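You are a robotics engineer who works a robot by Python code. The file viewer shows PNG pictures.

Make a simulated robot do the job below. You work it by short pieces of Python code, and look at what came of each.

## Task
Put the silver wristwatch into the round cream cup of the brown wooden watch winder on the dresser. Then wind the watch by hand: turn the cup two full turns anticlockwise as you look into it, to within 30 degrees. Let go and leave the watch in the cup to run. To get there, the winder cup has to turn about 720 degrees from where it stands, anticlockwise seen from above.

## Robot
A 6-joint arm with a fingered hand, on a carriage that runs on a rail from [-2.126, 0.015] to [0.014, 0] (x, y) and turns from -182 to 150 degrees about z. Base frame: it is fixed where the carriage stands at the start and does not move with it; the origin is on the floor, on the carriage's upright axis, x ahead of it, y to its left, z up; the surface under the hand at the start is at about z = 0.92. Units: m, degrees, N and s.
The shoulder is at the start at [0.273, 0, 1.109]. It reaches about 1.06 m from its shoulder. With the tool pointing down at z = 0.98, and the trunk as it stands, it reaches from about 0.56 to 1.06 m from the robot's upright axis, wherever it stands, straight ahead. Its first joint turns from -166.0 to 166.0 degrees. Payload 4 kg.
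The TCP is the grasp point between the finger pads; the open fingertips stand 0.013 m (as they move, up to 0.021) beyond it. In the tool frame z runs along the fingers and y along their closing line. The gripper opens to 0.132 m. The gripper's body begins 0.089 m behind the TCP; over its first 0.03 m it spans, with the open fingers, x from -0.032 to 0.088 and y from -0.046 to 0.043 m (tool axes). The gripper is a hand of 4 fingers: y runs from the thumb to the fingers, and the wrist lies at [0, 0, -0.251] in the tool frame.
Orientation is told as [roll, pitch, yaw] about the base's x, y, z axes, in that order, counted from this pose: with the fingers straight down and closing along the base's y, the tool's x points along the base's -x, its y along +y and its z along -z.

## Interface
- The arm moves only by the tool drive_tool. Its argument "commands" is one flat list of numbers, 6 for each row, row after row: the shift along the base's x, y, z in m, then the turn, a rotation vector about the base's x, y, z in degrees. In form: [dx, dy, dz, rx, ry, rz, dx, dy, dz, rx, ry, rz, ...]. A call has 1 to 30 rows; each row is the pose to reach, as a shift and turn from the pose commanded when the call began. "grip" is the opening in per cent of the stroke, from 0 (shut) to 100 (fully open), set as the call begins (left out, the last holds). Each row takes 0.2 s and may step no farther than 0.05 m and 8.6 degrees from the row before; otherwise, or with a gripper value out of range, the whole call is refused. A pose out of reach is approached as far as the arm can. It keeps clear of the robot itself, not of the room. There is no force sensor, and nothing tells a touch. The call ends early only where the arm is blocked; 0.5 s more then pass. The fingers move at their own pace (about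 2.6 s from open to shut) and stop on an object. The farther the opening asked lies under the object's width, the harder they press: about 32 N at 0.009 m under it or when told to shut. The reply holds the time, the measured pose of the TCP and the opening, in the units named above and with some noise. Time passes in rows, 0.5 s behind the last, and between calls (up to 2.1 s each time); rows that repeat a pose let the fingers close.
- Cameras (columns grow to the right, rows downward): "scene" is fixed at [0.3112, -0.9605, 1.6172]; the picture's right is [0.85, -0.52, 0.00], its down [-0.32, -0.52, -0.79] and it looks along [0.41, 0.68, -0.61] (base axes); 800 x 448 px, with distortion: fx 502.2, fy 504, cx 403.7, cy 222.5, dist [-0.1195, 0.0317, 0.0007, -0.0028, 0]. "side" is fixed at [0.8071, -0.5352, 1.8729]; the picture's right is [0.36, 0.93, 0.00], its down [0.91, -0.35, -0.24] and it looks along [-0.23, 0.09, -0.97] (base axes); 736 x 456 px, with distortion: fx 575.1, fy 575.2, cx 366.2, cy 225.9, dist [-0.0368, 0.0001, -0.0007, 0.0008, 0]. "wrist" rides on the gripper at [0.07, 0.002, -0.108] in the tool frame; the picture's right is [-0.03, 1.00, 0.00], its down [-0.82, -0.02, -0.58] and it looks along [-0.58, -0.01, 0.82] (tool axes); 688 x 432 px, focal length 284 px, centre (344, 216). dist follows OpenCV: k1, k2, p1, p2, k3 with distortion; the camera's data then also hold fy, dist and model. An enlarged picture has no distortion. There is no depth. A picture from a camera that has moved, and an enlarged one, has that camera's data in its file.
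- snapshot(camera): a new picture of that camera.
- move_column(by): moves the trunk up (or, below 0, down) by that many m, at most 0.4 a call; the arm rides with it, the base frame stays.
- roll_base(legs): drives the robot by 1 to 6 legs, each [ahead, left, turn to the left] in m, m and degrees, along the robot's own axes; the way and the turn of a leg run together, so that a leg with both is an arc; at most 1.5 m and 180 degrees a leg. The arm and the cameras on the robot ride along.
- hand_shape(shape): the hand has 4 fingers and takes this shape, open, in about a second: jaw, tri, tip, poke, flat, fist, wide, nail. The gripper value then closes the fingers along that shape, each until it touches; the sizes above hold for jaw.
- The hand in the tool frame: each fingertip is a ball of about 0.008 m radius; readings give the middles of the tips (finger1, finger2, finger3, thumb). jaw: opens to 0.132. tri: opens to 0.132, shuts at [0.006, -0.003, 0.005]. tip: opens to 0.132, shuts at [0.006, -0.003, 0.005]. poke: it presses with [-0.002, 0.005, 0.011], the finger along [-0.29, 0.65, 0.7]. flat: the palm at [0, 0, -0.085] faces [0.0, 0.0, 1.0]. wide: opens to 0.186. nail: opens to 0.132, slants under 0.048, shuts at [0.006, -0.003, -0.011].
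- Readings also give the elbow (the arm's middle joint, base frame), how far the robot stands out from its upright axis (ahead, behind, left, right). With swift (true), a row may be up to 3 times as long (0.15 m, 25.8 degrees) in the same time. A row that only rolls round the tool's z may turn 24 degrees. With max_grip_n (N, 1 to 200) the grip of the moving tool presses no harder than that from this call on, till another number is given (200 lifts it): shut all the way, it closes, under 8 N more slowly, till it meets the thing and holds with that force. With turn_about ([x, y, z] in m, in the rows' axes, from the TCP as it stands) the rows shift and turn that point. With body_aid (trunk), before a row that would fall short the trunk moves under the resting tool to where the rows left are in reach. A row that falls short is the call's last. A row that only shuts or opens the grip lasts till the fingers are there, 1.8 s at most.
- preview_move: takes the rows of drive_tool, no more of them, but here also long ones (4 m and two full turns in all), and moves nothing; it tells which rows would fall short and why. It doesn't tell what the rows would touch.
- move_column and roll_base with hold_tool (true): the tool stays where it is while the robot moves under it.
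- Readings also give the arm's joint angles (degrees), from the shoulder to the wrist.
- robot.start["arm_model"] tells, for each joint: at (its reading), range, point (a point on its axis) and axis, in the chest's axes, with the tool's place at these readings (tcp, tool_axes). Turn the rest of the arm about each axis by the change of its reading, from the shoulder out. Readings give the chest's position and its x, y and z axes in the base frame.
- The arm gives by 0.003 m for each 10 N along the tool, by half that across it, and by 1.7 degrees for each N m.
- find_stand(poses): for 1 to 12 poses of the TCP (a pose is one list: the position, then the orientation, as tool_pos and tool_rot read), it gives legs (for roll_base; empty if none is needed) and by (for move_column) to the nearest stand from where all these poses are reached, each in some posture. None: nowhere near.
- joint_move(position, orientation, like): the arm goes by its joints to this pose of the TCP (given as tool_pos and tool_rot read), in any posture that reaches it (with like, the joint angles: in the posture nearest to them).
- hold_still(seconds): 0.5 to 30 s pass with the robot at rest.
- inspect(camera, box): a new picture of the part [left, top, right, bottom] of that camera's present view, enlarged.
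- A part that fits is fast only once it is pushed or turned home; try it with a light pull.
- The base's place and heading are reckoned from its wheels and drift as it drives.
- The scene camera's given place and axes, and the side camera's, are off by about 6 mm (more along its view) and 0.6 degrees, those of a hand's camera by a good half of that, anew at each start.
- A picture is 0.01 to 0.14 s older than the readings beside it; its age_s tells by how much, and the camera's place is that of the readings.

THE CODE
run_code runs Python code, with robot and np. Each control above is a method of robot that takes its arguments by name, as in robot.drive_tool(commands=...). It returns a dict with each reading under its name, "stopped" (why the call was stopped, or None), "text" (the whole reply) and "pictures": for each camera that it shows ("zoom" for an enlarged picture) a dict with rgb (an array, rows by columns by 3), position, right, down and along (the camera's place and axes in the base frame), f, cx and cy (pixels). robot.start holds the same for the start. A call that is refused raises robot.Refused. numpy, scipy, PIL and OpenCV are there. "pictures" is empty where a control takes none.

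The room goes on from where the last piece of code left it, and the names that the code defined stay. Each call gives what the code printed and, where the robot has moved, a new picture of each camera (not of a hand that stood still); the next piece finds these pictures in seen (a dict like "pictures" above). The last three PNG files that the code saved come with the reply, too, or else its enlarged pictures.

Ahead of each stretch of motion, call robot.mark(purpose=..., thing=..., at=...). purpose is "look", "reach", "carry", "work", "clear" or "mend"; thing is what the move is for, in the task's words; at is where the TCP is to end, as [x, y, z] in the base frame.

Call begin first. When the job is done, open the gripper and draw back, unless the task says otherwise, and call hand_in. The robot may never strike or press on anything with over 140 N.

Request:
begin()

```text
The code runs in /workdir/runs/start0.
time_s: 0.0
tool_pos: [0.6189, -0.4205, 1.2596]
tool_rot: [0.1, -0.1, 0.0]
grip_width: 0.1317
shape: jaw
fingertips: [[0.0178, 0.074, 0.0038], [-0.0181, 0.0745, 0.0046], [-0.0188, -0.0746, 0.0046], [0.0181, -0.0741, 0.0051]]
joint angles: [50.5, 17.6, 0.0, 77.0, 0.0, 85.4, -140.5]
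elbow: [0.3771, -0.1303, 1.5025]
trunk travel left (down, up): [-0.425, 0.203]
robot x, y, heading: [-0.0004, 0.0011, -0.0]
stands out: [0.674, 2.357, 0.238, 0.503]
chest position: [0.2725, -0.0003, 1.1093]
chest axes: [[1.0, 0.0, 0.0], [0.0, 1.0, 0.0], [0.0, 0.0, 1.0]]
at 0 s; pictures: scene, wrist, side
```

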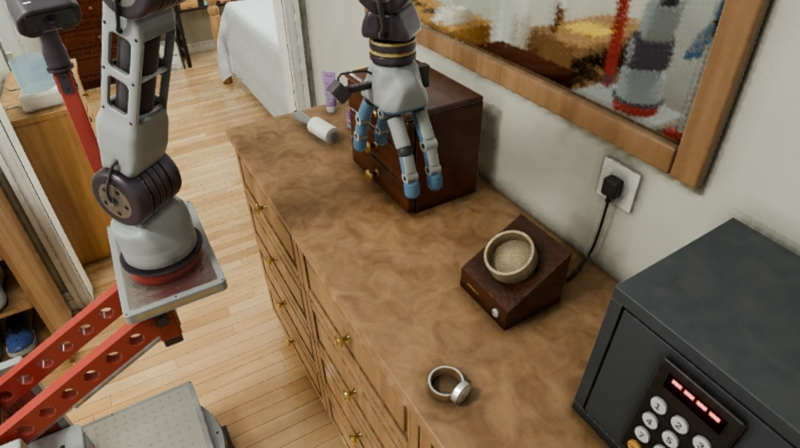

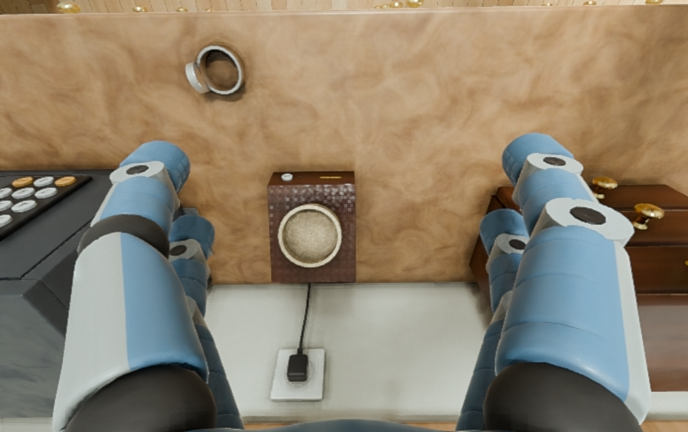

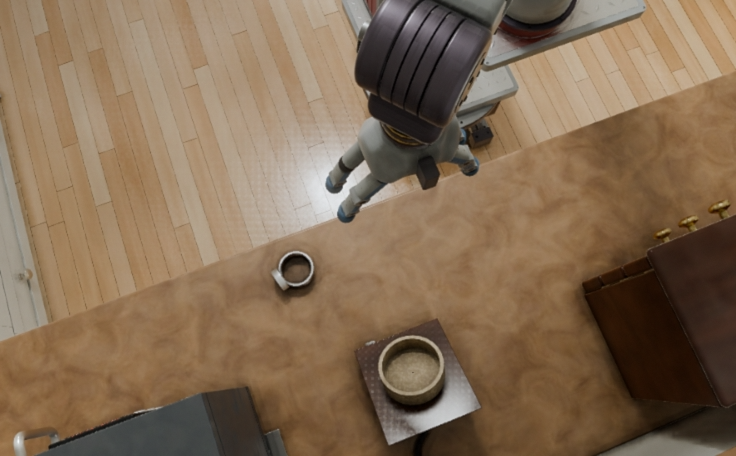

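```python
import numpy as np, json
print(robot.start.keys())
for k,v in robot.start.items():
    if k not in('pictures','text'): print(k,v)
for c,p in robot.start['pictures'].items():
    print(c,{k:v for k,v in p.items() if k!='rgb'})
from PIL import Image
Z={}
for name,cam,box in [('sc_w','scene',[410,345,490,425]),('sc_c','scene',[445,205,585,345]),('si_w','side',[255,235,335,315])]:
    r=robot.inspect(camera=cam,box=box)
    p=r['pictures']['zoom']; Z[name]=p
    print(name,p['rgb'].shape,{k:v for k,v in p.items() if k!='rgb'})
    Image.fromarray(p['rgb']).save(name+'.png')
```

```text
dict_keys(['stopped', 'text', 'time_s', 'tool_pos', 'tool_rot', 'grip_width', 'shape', 'fingertips', 'joint angles', 'elbow', 'trunk travel left (down, up)', 'robot x, y, heading', 'stands out', 'chest position', 'chest axes', 'pictures', 'arm_model'])
stopped None
time_s 0.0
tool_pos [0.6189, -0.4205, 1.2596]
tool_rot [0.1, -0.1, 0.0]
grip_width 0.1317
shape jaw
fingertips [[0.0178, 0.074, 0.0038], [-0.0181, 0.0745, 0.0046], [-0.0188, -0.0746, 0.0046], [0.0181, -0.0741, 0.0051]]
joint angles [50.5, 17.6, 0.0, 77.0, 0.0, 85.4, -140.5]
elbow [0.3771, -0.1303, 1.5025]
trunk travel left (down, up) [-0.425, 0.203]
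robot x, y, heading [-0.0004, 0.0011, -0.0]
stands out [0.674, 2.357, 0.238, 0.503]
chest position [0.2725, -0.0003, 1.1093]
chest axes [[1.0, 0.0, 0.0], [0.0, 1.0, 0.0], [0.0, 0.0, 1.0]]
arm_model {'at': [50.5, 17.64, 0.0, 76.97, -0.01, 85.4, -140.5], 'range': [[-164.0, 164.0], [-84.0, 118.0], [0.0, 0.0], [2.0, 147.0], [-164.0, 164.0], [-115.0, 115.0], [-172.0, 172.0]], 'point': [[0.0, 0.0, -0.1625], [0.0, 0.0, 0.0], [0.0245, -0.0297, 0.1212], [0.106, -0.1286, 0.3919], [0.1843, -0.2236, 0.4222], [0.3464, -0.4203, 0.4016], [0.3464, -0.4203, 0.3316]], 'axis': [[0.0, 0.0, -1.0], [0.7717, 0.636, 0.0], [0.0, 0.0, 0.0], [0.7717, 0.636, 0.0], [0.634, -0.7692, -0.0803], [0.7717, 0.636, -0.0001], [-0.0001, 0.0, -1.0]], 'slides': [False, False, False, False, False, False, False], 'tcp': [0.3464, -0.4203, 0.1503], 'tool_axes': [[-1.0, 0.0, 0.0001], [0.0, 1.0, 0.0], [-0.0001, 0.0, -1.0]]}
scene {'position': array([ 0.3112, -0.9605,  1.6172]), 'right': array([ 0.8545, -0.5195,  0.    ]), 'down': array([-0.3157, -0.5193, -0.7941]), 'along': array([ 0.4126,  0.6786, -0.6077]), 'f': 502.2, 'cx': 403.7, 'cy': 222.5, 'fy': 504.0, 'dist': array([-0.1195,  0.0317,  0.0007, -0.0028,  0.    ]), 'model': 'radial', 'age_s': 0.03}
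wrist {'position': array([ 0.5482, -0.4175,  1.3684]), 'right': array([ 2.500e-02,  9.997e-01, -5.000e-04]), 'down': array([ 0.8165, -0.0202,  0.577 ]), 'along': array([ 0.5768, -0.0149, -0.8167]), 'f': 284.5, 'cx': 344.0, 'cy': 216.0, 'age_s': 0.042}
side {'position': array([ 0.8071, -0.5352,  1.8729]), 'right': array([0.3603, 0.9328, 0.    ]), 'down': array([ 0.905 , -0.3496, -0.2424]), 'along': array([-0.2261,  0.0874, -0.9702]), 'f': 575.1, 'cx': 366.2, 'cy': 225.9, 'fy': 575.2, 'dist': array([-0.0368,  0.0001, -0.0007,  0.0008,  0.    ]), 'model': 'radial', 'age_s': 0.038}
sc_w (448, 800, 3) {'position': array([ 0.3112, -0.9605,  1.6172]), 'right': array([ 0.8545, -0.5195,  0.    ]), 'down': array([-0.3157, -0.5193, -0.7941]), 'along': array([ 0.4126,  0.6786, -0.6077]), 'f': 2690.1, 'cx': 145.3, 'cy': -658.1, 'age_s': 0.03}
sc_c (448, 800, 3) {'position': array([ 0.3112, -0.9605,  1.6172]), 'right': array([ 0.8545, -0.5195,  0.    ]), 'down': array([-0.3157, -0.5193, -0.7941]), 'along': array([ 0.4126,  0.6786, -0.6077]), 'f': 1575.0, 'cx': 43.3, 'cy': 55.7, 'age_s': 0.03}
si_w (454, 736, 3) {'position': array([ 0.8071, -0.5352,  1.8729]), 'right': array([0.3603, 0.9328, 0.    ]), 'down': array([ 0.905 , -0.3496, -0.2424]), 'along': array([-0.2261,  0.0874, -0.9702]), 'f': 3254.8, 'cx': 771.8, 'cy': -51.5, 'age_s': 0.038}
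at 0 s; pictures: sc_w.png, sc_c.png, si_w.png
```

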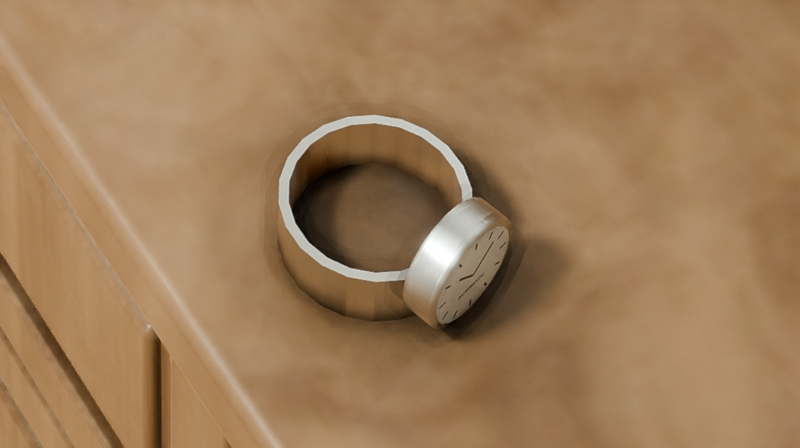

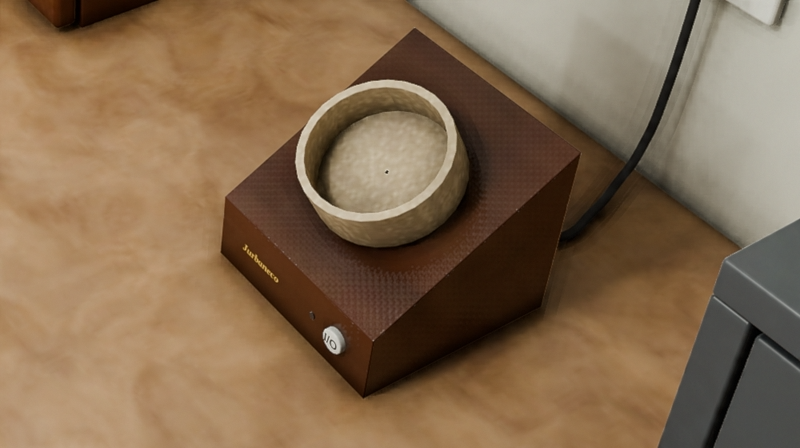

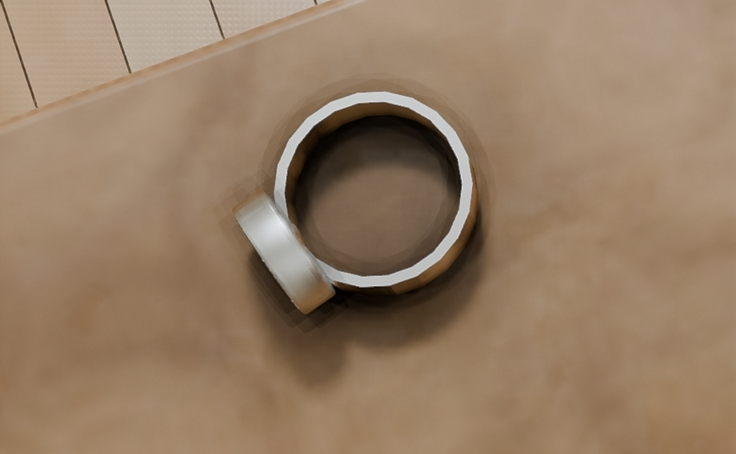

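```python
for name,cam,box in [('si_c','side',[345,310,495,456]),('wr_c','wrist',[255,160,375,295]),('wr_w','wrist',[175,30,255,110])]:
    r=robot.inspect(camera=cam,box=box)
    p=r['pictures']['zoom']; Z[name]=p
    print(name,p['rgb'].shape,{k:v for k,v in p.items() if k!='rgb'})
    Image.fromarray(p['rgb']).save(name+'.png')
```

```text
si_c (454, 736, 3) {'position': array([ 0.8071, -0.5352,  1.8729]), 'right': array([0.3603, 0.9328, 0.    ]), 'down': array([ 0.905 , -0.3496, -0.2424]), 'along': array([-0.2261,  0.0874, -0.9702]), 'f': 1767.8, 'cx': 201.4, 'cy': -259.0, 'age_s': 0.038}
wr_c (432, 688, 3) {'position': array([ 0.5482, -0.4175,  1.3684]), 'right': array([ 2.500e-02,  9.997e-01, -5.000e-04]), 'down': array([ 0.8165, -0.0202,  0.577 ]), 'along': array([ 0.5768, -0.0149, -0.8167]), 'f': 910.3, 'cx': 436.8, 'cy': 179.2, 'age_s': 0.042}
wr_w (432, 688, 3) {'position': array([ 0.5482, -0.4175,  1.3684]), 'right': array([ 2.500e-02,  9.997e-01, -5.000e-04]), 'down': array([ 0.8165, -0.0202,  0.577 ]), 'along': array([ 0.5768, -0.0149, -0.8167]), 'f': 1536.1, 'cx': 1040.6, 'cy': 1004.4, 'age_s': 0.042}
at 0 s; pictures: si_c.png, wr_c.png, wr_w.png
```

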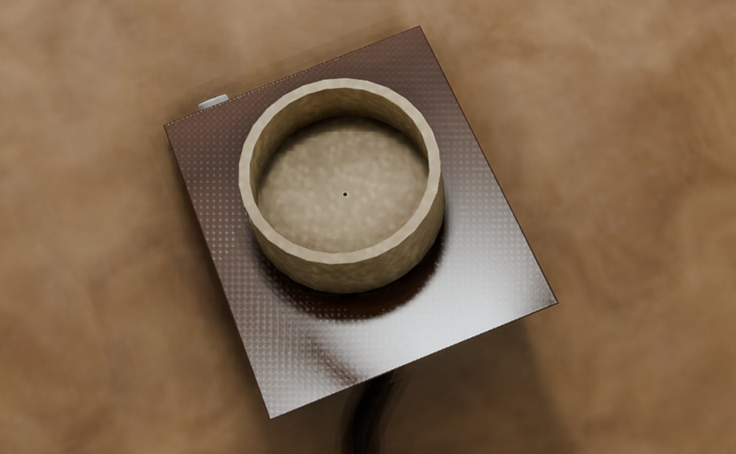

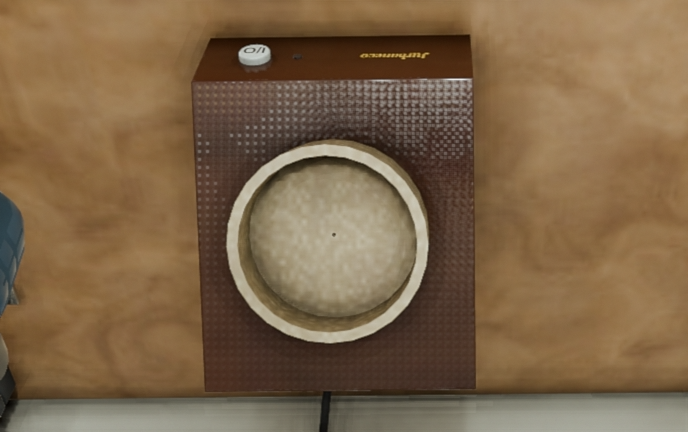

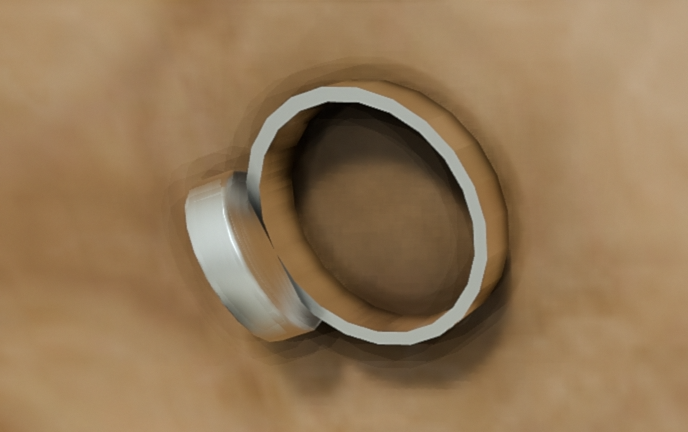

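```python
def ray(p,u,v):
    d=p['along']+p['right']*(u-p['cx'])/p['f']+p['down']*(v-p['cy'])/p['f']
    return np.array(p['position']),d/np.linalg.norm(d)
def proj(p,X):
    d=np.asarray(X)-p['position']
    z=d@p['along']
    return np.stack([p['cx']+p['f']*(d@p['right'])/z,p['cy']+p['f']*(d@p['down'])/z],-1)
def tri(obs):
    A=np.zeros((3,3));b=np.zeros(3);R=[]
    for n,u,v in obs:
        o,d=ray(Z[n],u,v);M=np.eye(3)-np.outer(d,d);A+=M;b+=M@o;R.append((o,M))
    X=np.linalg.solve(A,b)
    return X,[round(float(np.linalg.norm(M@(X-o)))*1000,1) for o,M in R]
P={
'dot':[('sc_c',386.5,172),('si_c',345,194.5),('wr_c',334,234.5)],
'f-':[('sc_c',374,341),('si_c',164,126),('wr_c',192,82)],
'f+':[('sc_c',225,197),('si_c',420,26),('wr_c',473,79)],
'b-':[('sc_c',580,154),('si_c',270,418),('wr_c',205,391)],
'b+':[('sc_c',415,28),('si_c',558,302),('wr_c',476,388)],
'bf-':[('sc_c',364,397),('wr_c',211,39)],
'bf+':[('sc_c',220,252),('wr_c',470,35)],
'btn':[('sc_c',331,342),('wr_c',254,51)],
}
T={}
for k,o in P.items():
    T[k],e=tri(o);print(k,T[k].round(4),e)
n=np.cross(T['b-']-T['f+'],T['b+']-T['f-']);n/=np.linalg.norm(n);print(n,np.degrees(np.arccos(abs(n[2]))))
```

```text
dot [ 0.8375 -0.4761  1.0064] [1.8, 2.7, 1.3]
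f- [ 0.7742 -0.5458  0.9628] [2.6, 3.1, 3.3]
f+ [ 0.7763 -0.4047  0.9595] [3.1, 2.4, 1.2]
b- [ 0.9125 -0.5467  1.0404] [1.6, 3.5, 2.4]
b+ [ 0.9156 -0.4062  1.0382] [2.7, 2.9, 1.2]
bf- [ 0.7729 -0.5477  0.9174] [2.8, 2.8]
bf+ [ 0.777  -0.4055  0.9108] [2.7, 2.7]
btn [ 0.7691 -0.5199  0.9394] [2.4, 2.4]
[-0.49010429  0.02610518  0.87127281] 29.393113209367034
at 0 s; pictures: none, as the robot has not moved
```

```python
for name,cam,box in [('sc_c2','scene',[475,222,549,296]),('si_c2','side',[372,329,452,409]),('wr_c2','wrist',[273,198,349,274])]:
    r=robot.inspect(camera=cam,box=box)
    p=r['pictures']['zoom']; Z[name]=p
    print(name,p['rgb'].shape,{k:v for k,v in p.items() if k in('f','cx','cy')})
    Image.fromarray(p['rgb']).save(name+'.png')
```

```text
sc_c2 (448, 800, 3) {'f': 3008.4, 'cx': -256.2, 'cy': 3.1}
si_c2 (454, 736, 3) {'f': 3234.7, 'cx': 109.5, 'cy': -580.7}
wr_c2 (432, 688, 3) {'f': 1616.9, 'cx': 531.6, 'cy': 102.3}
at 0 s; pictures: sc_c2.png, si_c2.png, wr_c2.png
```

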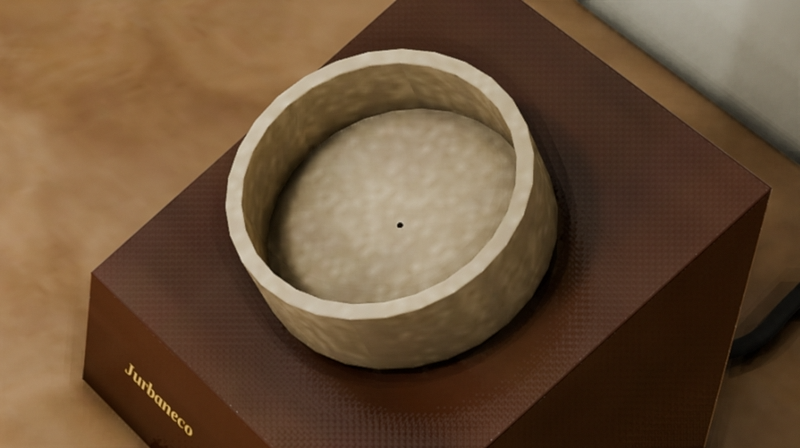

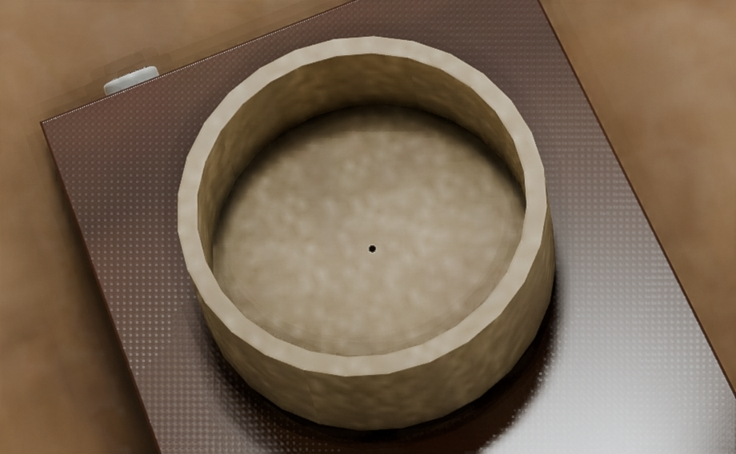

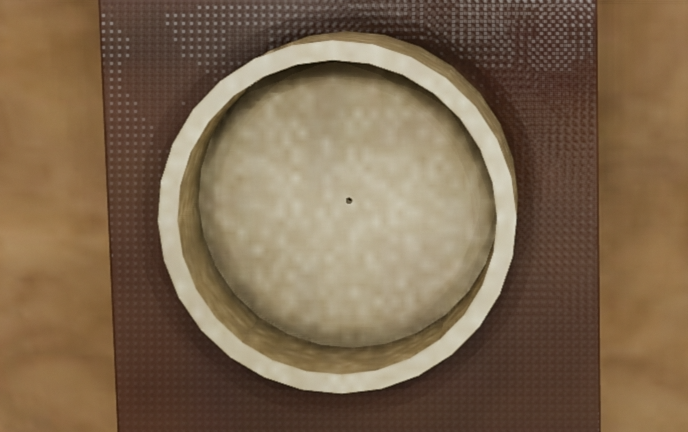

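```python
from scipy.optimize import least_squares
from scipy.spatial.transform import Rotation as Rot
from scipy.ndimage import map_coordinates, gaussian_filter
import cv2
def camof(n): return {'sc':0,'si':1,'wr':2}[n[:2]]
def corr(p,c):
    R=Rot.from_rotvec(c[3:6]).as_matrix()
    q=dict(p); q['position']=p['position']+c[:3]
    for k in('right','down','along'): q[k]=R@p[k]
    return q
def frame(psi,t):
    R=Rot.from_euler('z',psi).as_matrix()@Rot.from_euler('y',-t).as_matrix()
    return R  # cols: up-slope, left, normal
def circ(c,R,r,th): return c+r*(np.cos(th)[:,None]*R[:,0]+np.sin(th)[:,None]*R[:,1])
def planeres(p,uv,c,R,r):
    out=[]
    uv=np.asarray(uv,float)
    d=p['along'][None]+np.outer((uv[:,0]-p['cx'])/p['f'],p['right'])+np.outer((uv[:,1]-p['cy'])/p['f'],p['down'])
    s=((c-p['position'])@R[:,2])/(d@R[:,2])
    X=p['position']+s[:,None]*d
    return np.linalg.norm(X-c,axis=1)-r
rimO={'sc_c2':[(226,205),(229,176),(246,135),(291,87),(360,54),(401,49),(471,64),(521,112),(534,172),(514,234),(458,289),(384,316),(307,317),(250,277)],
'si_c2':[(178,225),(185,163),(222,99),(286,53),(373,37),(459,60),(520,113),(546,196),(531,268),(470,339),(392,373),(303,368),(226,327),(186,267)],
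'wr_c2':[(158,220),(172,146),(223,79),(290,46),(333,40),(402,53),(473,103),(508,166),(515,227),(489,311),(425,372),(342,393),(255,373),(188,313)]}
rimI={'sc_c2':[(242,200),(258,144),(300,98),(362,68),(399,63),(462,77),(505,120),(517,171),(499,227),(449,276),(382,302),(313,301),(263,263)],
'si_c2':[(197,222),(204,169),(237,110),(294,69),(371,53),(448,74),(503,122),(526,197),(513,260),(458,323),(388,354),(310,350),(241,313)],
'wr_c2':[(178,218),(190,154),(235,95),(296,65),(334,61),(396,72),(458,116),(490,172),(496,226),(472,300),(416,353),(341,372),(265,355),(203,302)]}
floorE={'sc_c2':[(270,225),(305,158),(360,120),(425,108),(480,122),(510,143)],'wr_c2':[(199,195),(215,265),(270,325),(350,347),(420,330),(470,285)],'si_c2':[(240,175),(300,122),(375,103),(450,120),(505,165)]}
botE={'sc_c2':[(310,352),(385,369),(460,354),(520,310),(553,255)],'si_c2':[(230,372),(300,415),(375,429),(450,414),(520,358),(550,295)]}
dots=[('sc_c2',400,225.5),('si_c2',372.3,248.7),('wr_c2',349,200.7)]
wO={'sc_w':[(279,197),(286,160),(312,131),(350,116),(378,115),(430,131),(462,165),(472,195),(380,281),(325,267),(290,233)],
'si_w':[(275,190),(288,143),(321,108),(360,92),(385,92),(436,110),(465,150),(472,185),(460,235),(425,272),(385,287),(350,285)],
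'wr_w':[(247,182),(262,122),(298,94),(325,86),(360,88),(420,117),(465,170),(487,235),(479,293),(445,332),(408,345),(370,343),(330,325)]}
wI={'sc_w':[(289,197),(296,163),(320,138),(352,125),(377,124),(424,139),(453,170),(462,197),(378,272),(330,259),(299,229)],
'si_w':[(286,190),(298,148),(327,117),(362,103),(384,102),(430,119),(455,154),(461,186),(451,230),(419,263),(383,276),(352,274)],
'wr_w':[(260,185),(273,133),(305,108),(328,101),(360,103),(413,128),(454,176),(474,236),(467,286),(437,319),(405,331),(372,329)]}
names=['Dx','Dy','Dz','psi','t','h','Ro','Ri','hb','hf','w','lf','lb','zt','wx','wy','wz','wro','wri','wa','wb']
x0=np.r_[0.8375,-0.476,1.006,0,0.52,0.03,0.048,0.043,0.008,0.01,0.07,0.08,0.08,0.915,0.62,-0.62,0.945,0.03,0.027,0,0,np.zeros(18)]
def res(x,ret=False):
    m=dict(zip(names,x)); C=x[len(names):].reshape(3,6)
    cam={n:corr(Z[n],C[camof(n)]) for n in Z}
    D=x[:3];R=frame(m['psi'],m['t']);n=R[:,2]
    r=[]
    for k,uv in rimO.items(): r+=list(planeres(cam[k],uv,D+m['h']*n,R,m['Ro'])/0.0005)
    for k,uv in rimI.items(): r+=list(planeres(cam[k],uv,D+m['h']*n,R,m['Ri'])/0.0005)
    for k,uv in floorE.items(): r+=list(planeres(cam[k],uv,D,R,m['Ri'])/0.001)
    for k,uv in botE.items(): r+=list(planeres(cam[k],uv,D-m['hb']*n,R,m['Ro'])/0.001)
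    for k,u,v in dots: r+=list((proj(cam[k],D)-[u,v])/1.0)
    F=D-m['hf']*n
    pts={'f-':F-m['lf']*R[:,0]-m['w']*R[:,1],'f+':F-m['lf']*R[:,0]+m['w']*R[:,1],'b-':F+m['lb']*R[:,0]-m['w']*R[:,1],'b+':F+m['lb']*R[:,0]+m['w']*R[:,1]}
    pts['bf-']=np.r_[pts['f-'][:2],m['zt']];pts['bf+']=np.r_[pts['f+'][:2],m['zt']]
    for k,X in pts.items():
        for nn,u,v in P[k]: r+=list((proj(cam[nn],X)-[u,v])/1.0)
    W=np.array([m['wx'],m['wy'],m['wz']]);RW=Rot.from_rotvec([m['wa'],m['wb'],0]).as_matrix()
    for k,uv in wO.items(): r+=list(planeres(cam[k],uv,W,RW,m['wro'])/0.0005)
    for k,uv in wI.items(): r+=list(planeres(cam[k],uv,W,RW,m['wri'])/0.0005)
    for i in range(3):
        s=[1,1,.55][i]
        r+=list(C[i,:3]/(0.004*s))+list(C[i,3:]/np.radians(0.4*s))
    if ret: return m,C,cam,pts
    return np.array(r)
sol=least_squares(res,x0,loss='soft_l1',x_scale=0.01)
m,C,cam,pts=res(sol.x,True)
cov=np.linalg.inv(sol.jac.T@sol.jac);sd=np.sqrt(np.diag(cov))
for i,k in enumerate(names): print(k,round(m[k],4),'+-',round(sd[i],4))
print(np.degrees([m['psi'],m['t'],m['wa'],m['wb']]))
print(C[:,:3].round(4),np.degrees(C[:,3:]).round(2)); print(np.sqrt(np.mean(sol.fun**2)),np.abs(sol.fun).max())
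for k,v in pts.items(): print(k,v.round(4))
```

```text
Dx 0.8271 +- 0.0038
Dy -0.4748 +- 0.0023
Dz 1.0227 +- 0.0041
psi -0.0081 +- 0.0039
t 0.5006 +- 0.0052
h 0.0262 +- 0.0004
Ro 0.0461 +- 0.0003
Ri 0.041 +- 0.0003
hb 0.0045 +- 0.0009
hf 0.0088 +- 0.0005
w 0.0684 +- 0.0005
lf 0.0744 +- 0.0006
lb 0.0809 +- 0.0006
zt 0.9332 +- 0.0047
wx 0.6077 +- 0.0035
wy -0.5838 +- 0.0022
wz 0.9521 +- 0.0043
wro 0.0284 +- 0.0002
wri 0.0253 +- 0.0002
wa 0.0047 +- 0.0118
wb 0.0082 +- 0.0124
[-0.46506107 28.68397356  0.26985657  0.47103922]
[[-0.0029  0.0015  0.0051]
 [-0.004   0.0012 -0.0004]
 [ 0.0022 -0.0008 -0.0009]] [[ 0.62  0.17  0.07]
 [-0.08  0.35 -0.14]
 [-0.01 -0.15  0.12]]
0.5055945265227798 3.084095775479384
f- [ 0.7655 -0.5427  0.9793]
f+ [ 0.7666 -0.4059  0.9793]
b- [ 0.9018 -0.5438  1.0539]
b+ [ 0.9029 -0.4071  1.0539]
bf- [ 0.7655 -0.5427  0.9332]
bf+ [ 0.7666 -0.4059  0.9332]
at 0 s; pictures: none, as the robot has not moved
```

```python
for name,cam_,box in [('sc_w2','scene',[440,372,480,412]),('si_w2','side',[262,258,302,298]),('wr_w2','wrist',[178,55,220,97])]:
    r=robot.inspect(camera=cam_,box=box)
    p=r['pictures']['zoom']; Z[name]=p
    print(name,p['rgb'].shape,{k:v for k,v in p.items() if k in('f','cx','cy')})
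    Image.fromarray(p['rgb']).save(name+'.png')
def undist_ray(p,u,v):
    K=np.array([[p['f'],0,p['cx']],[0,p.get('fy',p['f']),p['cy']],[0,0,1]])
    xy=cv2.undistortPoints(np.array([[[u,v]]],float),K,np.array(p.get('dist',np.zeros(5))))[0,0]
    d=p['along']+p['right']*xy[0]+p['down']*xy[1]
    return np.array(p['position']),d/np.linalg.norm(d)
def tri2(rays):
    A=np.zeros((3,3));b=np.zeros(3)
    for o,d in rays:
        M=np.eye(3)-np.outer(d,d);A+=M;b+=M@o
    X=np.linalg.solve(A,b)
    return X.round(4),[round(float(np.linalg.norm(np.cross(X-o,d)))*1000,1) for o,d in rays]
S=robot.start['pictures']
sc=corr(S['scene'],C[0]);si=corr(S['side'],C[1]);wr=corr(S['wrist'],C[2])
print('safe top',tri2([undist_ray(sc,617,288),undist_ray(si,205,394)]))
print('safe bottom',tri2([undist_ray(sc,573,405),undist_ray(si,247,388)]))
print('box bottom',tri2([undist_ray(sc,412,214),undist_ray(si,583,284)]))
def onz(rayy,z): o,d=rayy; return (o+d*(z-o[2])/d[2]).round(4)
print('wall',onz(undist_ray(wr,400,283),0.93),onz(undist_ray(sc,540,225),0.93))
print('plug',tri2([undist_ray(sc,610,186),undist_ray(wr,297,368)]))
```

```text
sc_w2 (448, 800, 3) {'f': 5363.0, 'cx': -213.5, 'cy': -1608.7}
si_w2 (454, 736, 3) {'f': 6503.0, 'cx': 1322.0, 'cy': -363.1}
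wr_w2 (432, 688, 3) {'f': 2925.8, 'cx': 1835.4, 'cy': 1656.0}
safe top (array([ 0.759 , -0.7194,  1.1885]), [1.4, 1.4])
safe bottom (array([ 0.7564, -0.7207,  0.9368]), [0.5, 0.5])
box bottom (array([ 0.8039, -0.1595,  0.9404]), [4.7, 4.7])
wall [ 1.05   -0.3032  0.93  ] [ 1.0409 -0.3429  0.93  ]
plug (array([ 1.0199, -0.506 ,  1.1328]), [0.2, 0.2])
at 0 s; pictures: sc_w2.png, si_w2.png, wr_w2.png
```

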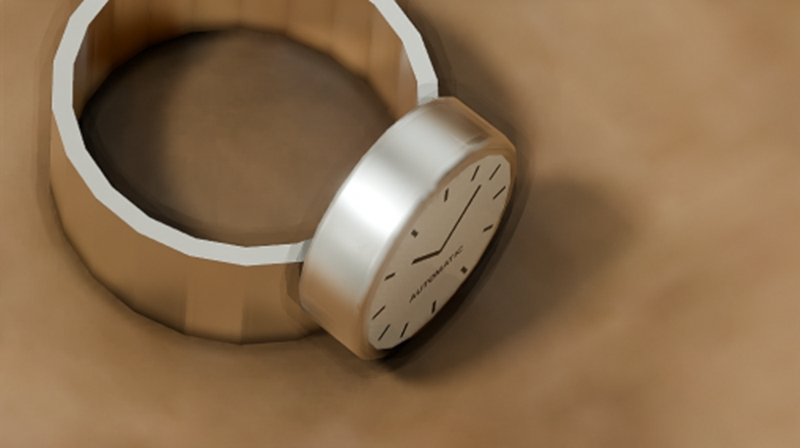

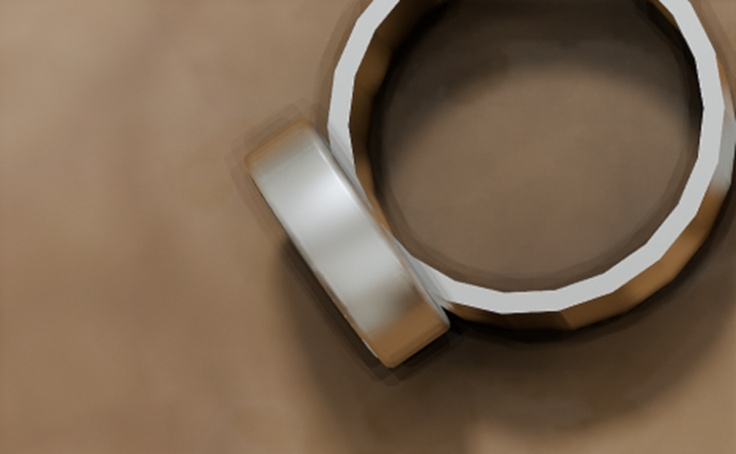

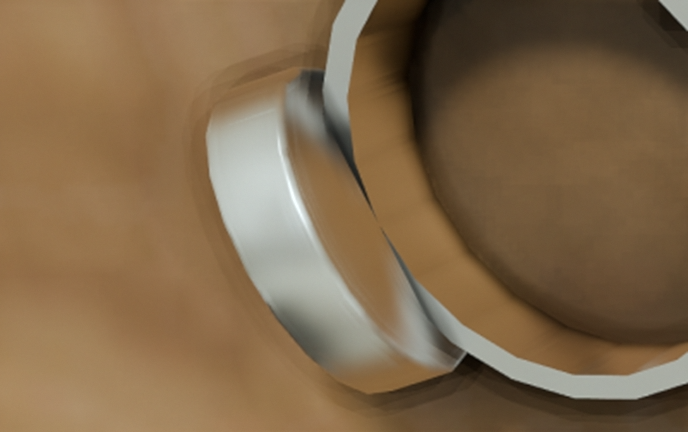

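```python
from scipy.spatial import ConvexHull
cam={n:corr(Z[n],C[camof(n)]) for n in Z}
W=np.array([m['wx'],m['wy'],m['wz']])
sil={'sc_w2':[(300,290),(305,257),(330,203),(372,146),(412,108),(442,97),(480,112),(510,138),(518,165),(505,215),(470,275),(420,333),(372,359),(335,338),(308,312)],
'si_w2':[(245,163),(275,136),(303,121),(320,138),(430,290),(449,322),(420,346),(390,367),(370,348),(310,265),(265,198)],
'wr_w2':[(207,135),(212,105),(255,85),(300,70),(214,195),(240,265),(285,327),(335,375),(372,393),(415,383),(452,371)]}
def casepts(x):
    az,r0,th,rc,zc,off=x
    a=np.array([np.cos(az),np.sin(az),0]);b=np.array([-np.sin(az),np.cos(az),0])
    t=np.linspace(0,2*np.pi,90,endpoint=False)
    out=[]
    for s,rr in((r0,rc-0.001),(r0+0.001,rc),(r0+th-0.001,rc),(r0+th,rc-0.001)):
        out.append(W+a*s+b*off+np.array([0,0,zc])+rr*(np.outer(np.cos(t),b)+np.outer(np.sin(t),[0,0,1])))
    return np.vstack(out)
def rc_(x):
    r=[]
    for k,uv in sil.items():
        h=ConvexHull(proj(cam[k],casepts(x)))
        r+=list((np.array(uv)@h.equations[:,:2].T+h.equations[:,2]).max(1))
    return np.array(r)
s2=least_squares(rc_,[-1.3,0.025,0.012,0.018,0,0],x_scale=[1,.01,.01,.01,.01,.01])
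print(np.degrees(s2.x[0]),s2.x[1:].round(4),s2.fun.round(1))
# band bottom
bb={'sc_w2':[(60,232),(110,295),(185,335),(243,343),(290,338)],'wr_w':[(380,82),(440,108),(490,165),(508,235),(500,280)]}
s3=least_squares(lambda x:np.concatenate([planeres(cam[k],uv,W-[0,0,x[0]],np.eye(3),m['wro']) for k,uv in bb.items()])*1000,[0.02]);print(s3.x,s3.fun.round(2))
ims=[]
for k in sil:
    im=Z[k]['rgb'].copy()
    for u,v in proj(cam[k],casepts(s2.x)): cv2.circle(im,(int(u),int(v)),1,(255,0,0),-1)
    ims.append(im[:432,:688])
Image.fromarray(np.vstack(ims)).save('ov.png')
```

```text
-75.34687467289555 [ 0.0255  0.011   0.0185 -0.0009 -0.0002] [ 2.2  2.2  1.6  0.3  1.1 -0.1  2.1 -0.5  0.9  0.9 -0.4 -0.4  1.3  2.
 -0.9  0.7  0.1 -1.6 -3.3 -1.2 -0.6 -3.2  1.   0.4 -0.2 -0.6 -0.3  1.8
 -2.4 -1.9 -0.6  1.4 -2.7 -2.  -0.4  0.5  1.7]
[0.01897045] [ 0.38  0.36  0.37  0.07 -0.21 -0.59 -0.77 -0.42 -0.23  0.21]
at 0 s; pictures: ov.png
```

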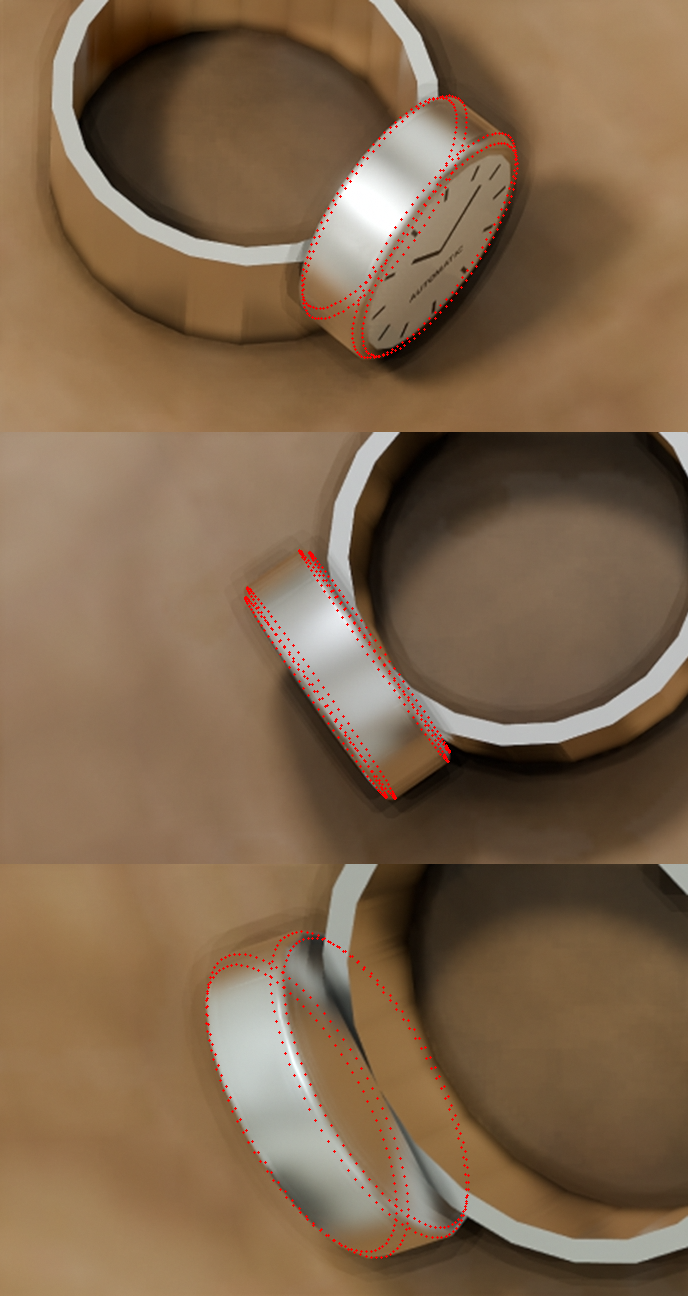

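```python
R0=np.diag([-1.,1,-1])
def Rof(rpy): return Rot.from_euler('xyz',rpy,degrees=True).as_matrix()@R0
def rpyof(R): return Rot.from_matrix(R@R0).as_euler('xyz',degrees=True)
def Rz(a): return Rot.from_euler('z',a,degrees=True).as_matrix()
cmd={'p':np.array([0.6189,-0.4205,1.2596]),'R':Rof([0,0,0])}
LOG=[]
def rows_of(poses):
    out=[]
    for p,R in poses:
        out+=list(np.asarray(p)-cmd['p'])+list(Rot.from_matrix(R@cmd['R'].T).as_rotvec(degrees=True))
    return [float(round(v,5)) for v in out]
def show(r):
    for k in('stopped','time_s','tool_pos','tool_rot','grip_width','shape','fingertips','joint angles','chest position'): print(k,r.get(k))
def go(poses,**kw):
    r=robot.drive_tool(commands=rows_of(poses),**kw)
    cmd['p']=np.array(poses[-1][0],float);cmd['R']=poses[-1][1].copy()
    LOG.append(r); show(r)
    print('err mm',((np.array(r['tool_pos'])-cmd['p'])*1000).round(1),'deg',Rot.from_matrix(Rof(r['tool_rot'])@cmd['R'].T).as_rotvec(degrees=True).round(2))
    return r
def ease(N,a=0.25):
    t=(np.arange(N)+0.5)/N
    v=np.minimum(1,np.minimum(t,1-t)/a+0.15)
    return np.cumsum(v)/v.sum()
az=s2.x[0]; A=np.array([np.cos(az),np.sin(az),0])
Cc=W+A*0.031; print('case',Cc)
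robot.mark(purpose='reach',thing='silver wristwatch',at=[float(Cc[0]),float(Cc[1]),0.968])
r=robot.hand_shape(shape='tip'); show(r); print(r['text'])
yawp=np.degrees(az)-90
ss=ease(26)
hov=np.array([Cc[0],Cc[1],1.06])
poses=[(cmd['p']+(hov-cmd['p'])*np.array([s,s,s**1.5]),Rof([0,0,yawp*s])) for s in ss]
print(np.diff(np.r_[0,ss]).max()*yawp)
print(robot.preview_move(commands=rows_of(poses))['text'])
```

```text
case [ 0.61559071 -0.61377793  0.95211407]
stopped None
time_s 0.9
tool_pos [0.6189, -0.4205, 1.2596]
tool_rot [0.1, -0.1, 0.0]
grip_width 0.1317
shape tip
fingertips [[0.0178, 0.074, 0.0038], [-0.0181, 0.0745, 0.0046], [-0.0188, -0.0746, 0.0046], [0.0181, -0.0741, 0.0051]]
joint angles [50.5, 17.6, 0.0, 77.0, 0.0, 85.4, -140.5]
chest position [0.2725, -0.0003, 1.1093]
time_s: 0.9
tool_pos: [0.6189, -0.4205, 1.2596]
tool_rot: [0.1, -0.1, 0.0]
grip_width: 0.1317
shape: tip
fingertips: [[0.0178, 0.074, 0.0038], [-0.0181, 0.0745, 0.0046], [-0.0188, -0.0746, 0.0046], [0.0181, -0.0741, 0.0051]]
joint angles: [50.5, 17.6, 0.0, 77.0, 0.0, 85.4, -140.5]
elbow: [0.3771, -0.1303, 1.5025]
trunk travel left (down, up): [-0.425, 0.203]
robot x, y, heading: [-0.0004, 0.0011, -0.0]
stands out: [0.674, 2.357, 0.238, 0.503]
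chest position: [0.2725, -0.0003, 1.1093]
chest axes: [[1.0, 0.0, 0.0], [0.0, 1.0, 0.0], [0.0, 0.0, 1.0]]
-7.748772064699512
every row is in reach
fingertips at the last pose, as now bent (base frame): [[0.652, -0.681, 1.055], [0.617, -0.69, 1.055], [0.58, -0.547, 1.055], [0.615, -0.537, 1.055]]
at 1 s; pictures: scene, wrist, side
```

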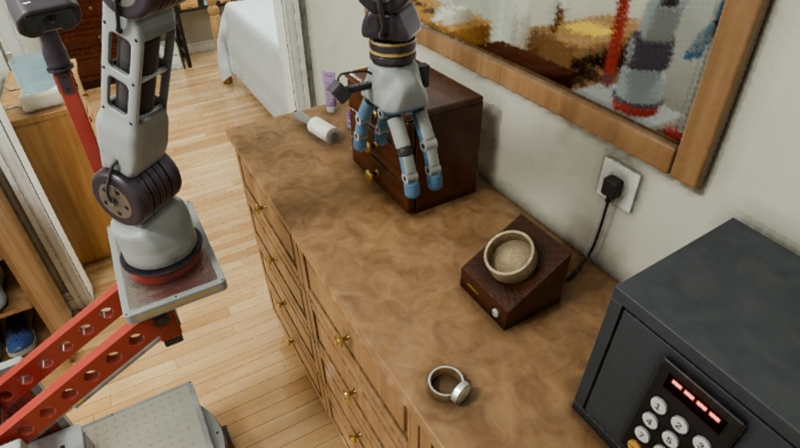

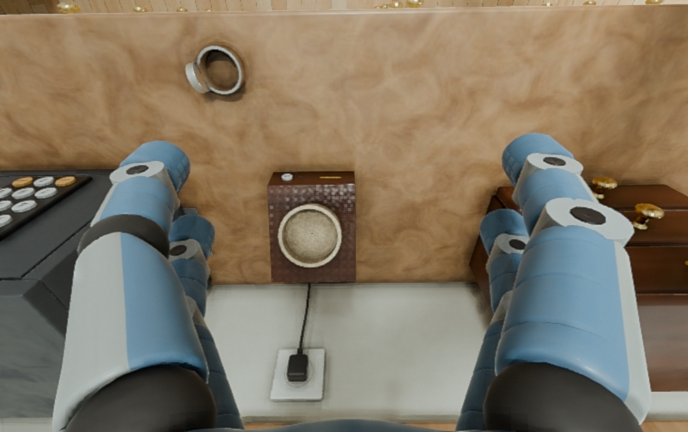

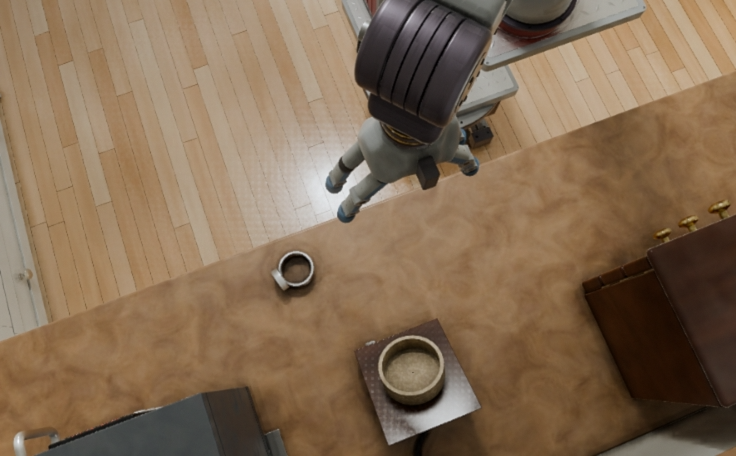

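```python
Rp=Rof([0,0,yawp])
hov=np.array([Cc[0],Cc[1],1.025])-Rp@np.array([0.008,-0.002,0])
p0=cmd['p'].copy()
poses=[(p0+(hov-p0)*np.array([s,s,s**1.5]),Rof([0,0,yawp*s])) for s in ease(25)]
r=go(poses,grip=22)
```

```text
stopped None
time_s 6.4
tool_pos [0.6087, -0.6179, 1.0253]
tool_rot [0.0, 0.0, -165.1]
grip_width 0.0273
shape tip
fingertips [[0.018, 0.0225, 0.0062], [-0.0179, 0.0216, 0.0061], [-0.0179, -0.022, 0.0058], [0.0185, -0.0217, 0.0048]]
joint angles [61.5, 46.8, 0.0, 63.5, 0.0, 69.7, 13.8]
chest position [0.2725, -0.0003, 1.1093]
err mm [ 0.3 -0.2  0.3] deg [0.   0.   0.25]
at 6 s; pictures: scene, wrist, side
```

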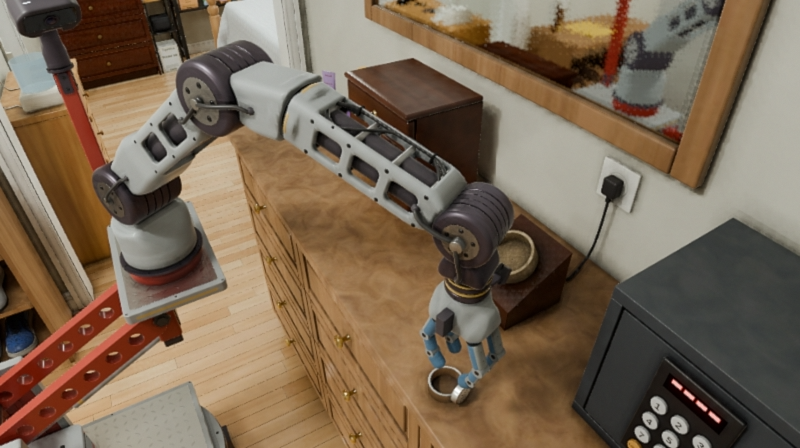

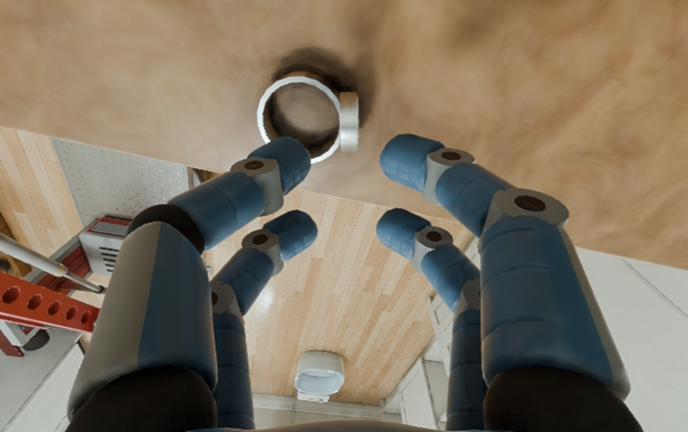

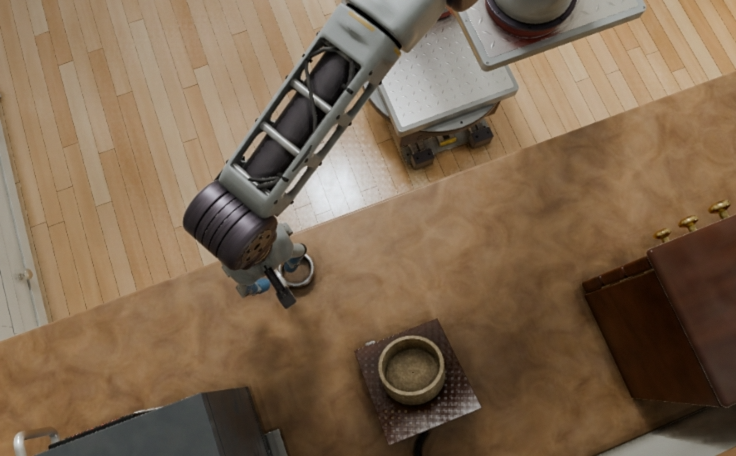

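```python
POSE={}
for k in Z:
    if k[:2]=='wr': POSE[k]=(np.array([0.6189,-0.4205,1.2596]),Rof([0,0,0]))
def zoom(name,cam_,box,save=True):
    r=robot.inspect(camera=cam_,box=box)
    p=r['pictures']['zoom']; Z[name]=p
    POSE[name]=(cmd['p'].copy(),cmd['R'].copy())
    print(name,p['rgb'].shape,{k:v for k,v in p.items() if k!='rgb'})
    if save: Image.fromarray(p['rgb']).save(name+'.png')
    return r
zoom('wr_h','wrist',[240,55,380,175])
zoom('sc_h','scene',[400,300,520,420])
zoom('wr_f','wrist',[230,110,470,270])
for k in('wr_c','wr_h'):
    p,R=POSE[k];q=Z[k]
    print(R.T@(q['position']-p),R.T@q['right'],R.T@q['down'],R.T@q['along'])
```

```text
wr_h (432, 688, 3) {'position': array([ 0.6752, -0.6006,  1.1331]), 'right': array([ 2.312e-01, -9.730e-01, -9.000e-04]), 'down': array([-0.7938, -0.1891,  0.578 ]), 'along': array([-0.5625, -0.1329, -0.8161]), 'f': 1024.0, 'cx': 466.4, 'cy': 579.6, 'age_s': 0.051}
sc_h (448, 800, 3) {'position': array([ 0.3112, -0.9605,  1.6172]), 'right': array([ 0.8545, -0.5195,  0.    ]), 'down': array([-0.3157, -0.5193, -0.7941]), 'along': array([ 0.4126,  0.6786, -0.6077]), 'f': 1809.3, 'cx': 191.0, 'cy': -279.1, 'age_s': 0.039}
wr_f (432, 688, 3) {'position': array([ 0.6752, -0.6006,  1.1331]), 'right': array([ 2.312e-01, -9.730e-01, -9.000e-04]), 'down': array([-0.7938, -0.1891,  0.578 ]), 'along': array([-0.5625, -0.1329, -0.8161]), 'f': 768.0, 'cx': 327.8, 'cy': 286.2, 'age_s': 0.051}
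[ 0.0707  0.003  -0.1088] [-2.500e-02  9.997e-01  5.000e-04] [-0.8165 -0.0202 -0.577 ] [-0.5768 -0.0149  0.8167]
[ 0.06900407  0.00032983 -0.1081    ] [-2.24561975e-02  9.99839067e-01  9.00000000e-04] [-0.81581765 -0.0178553  -0.578     ] [-0.57782396 -0.01371624  0.8161    ]
at 6 s; pictures: wr_h.png, sc_h.png, wr_f.png
```

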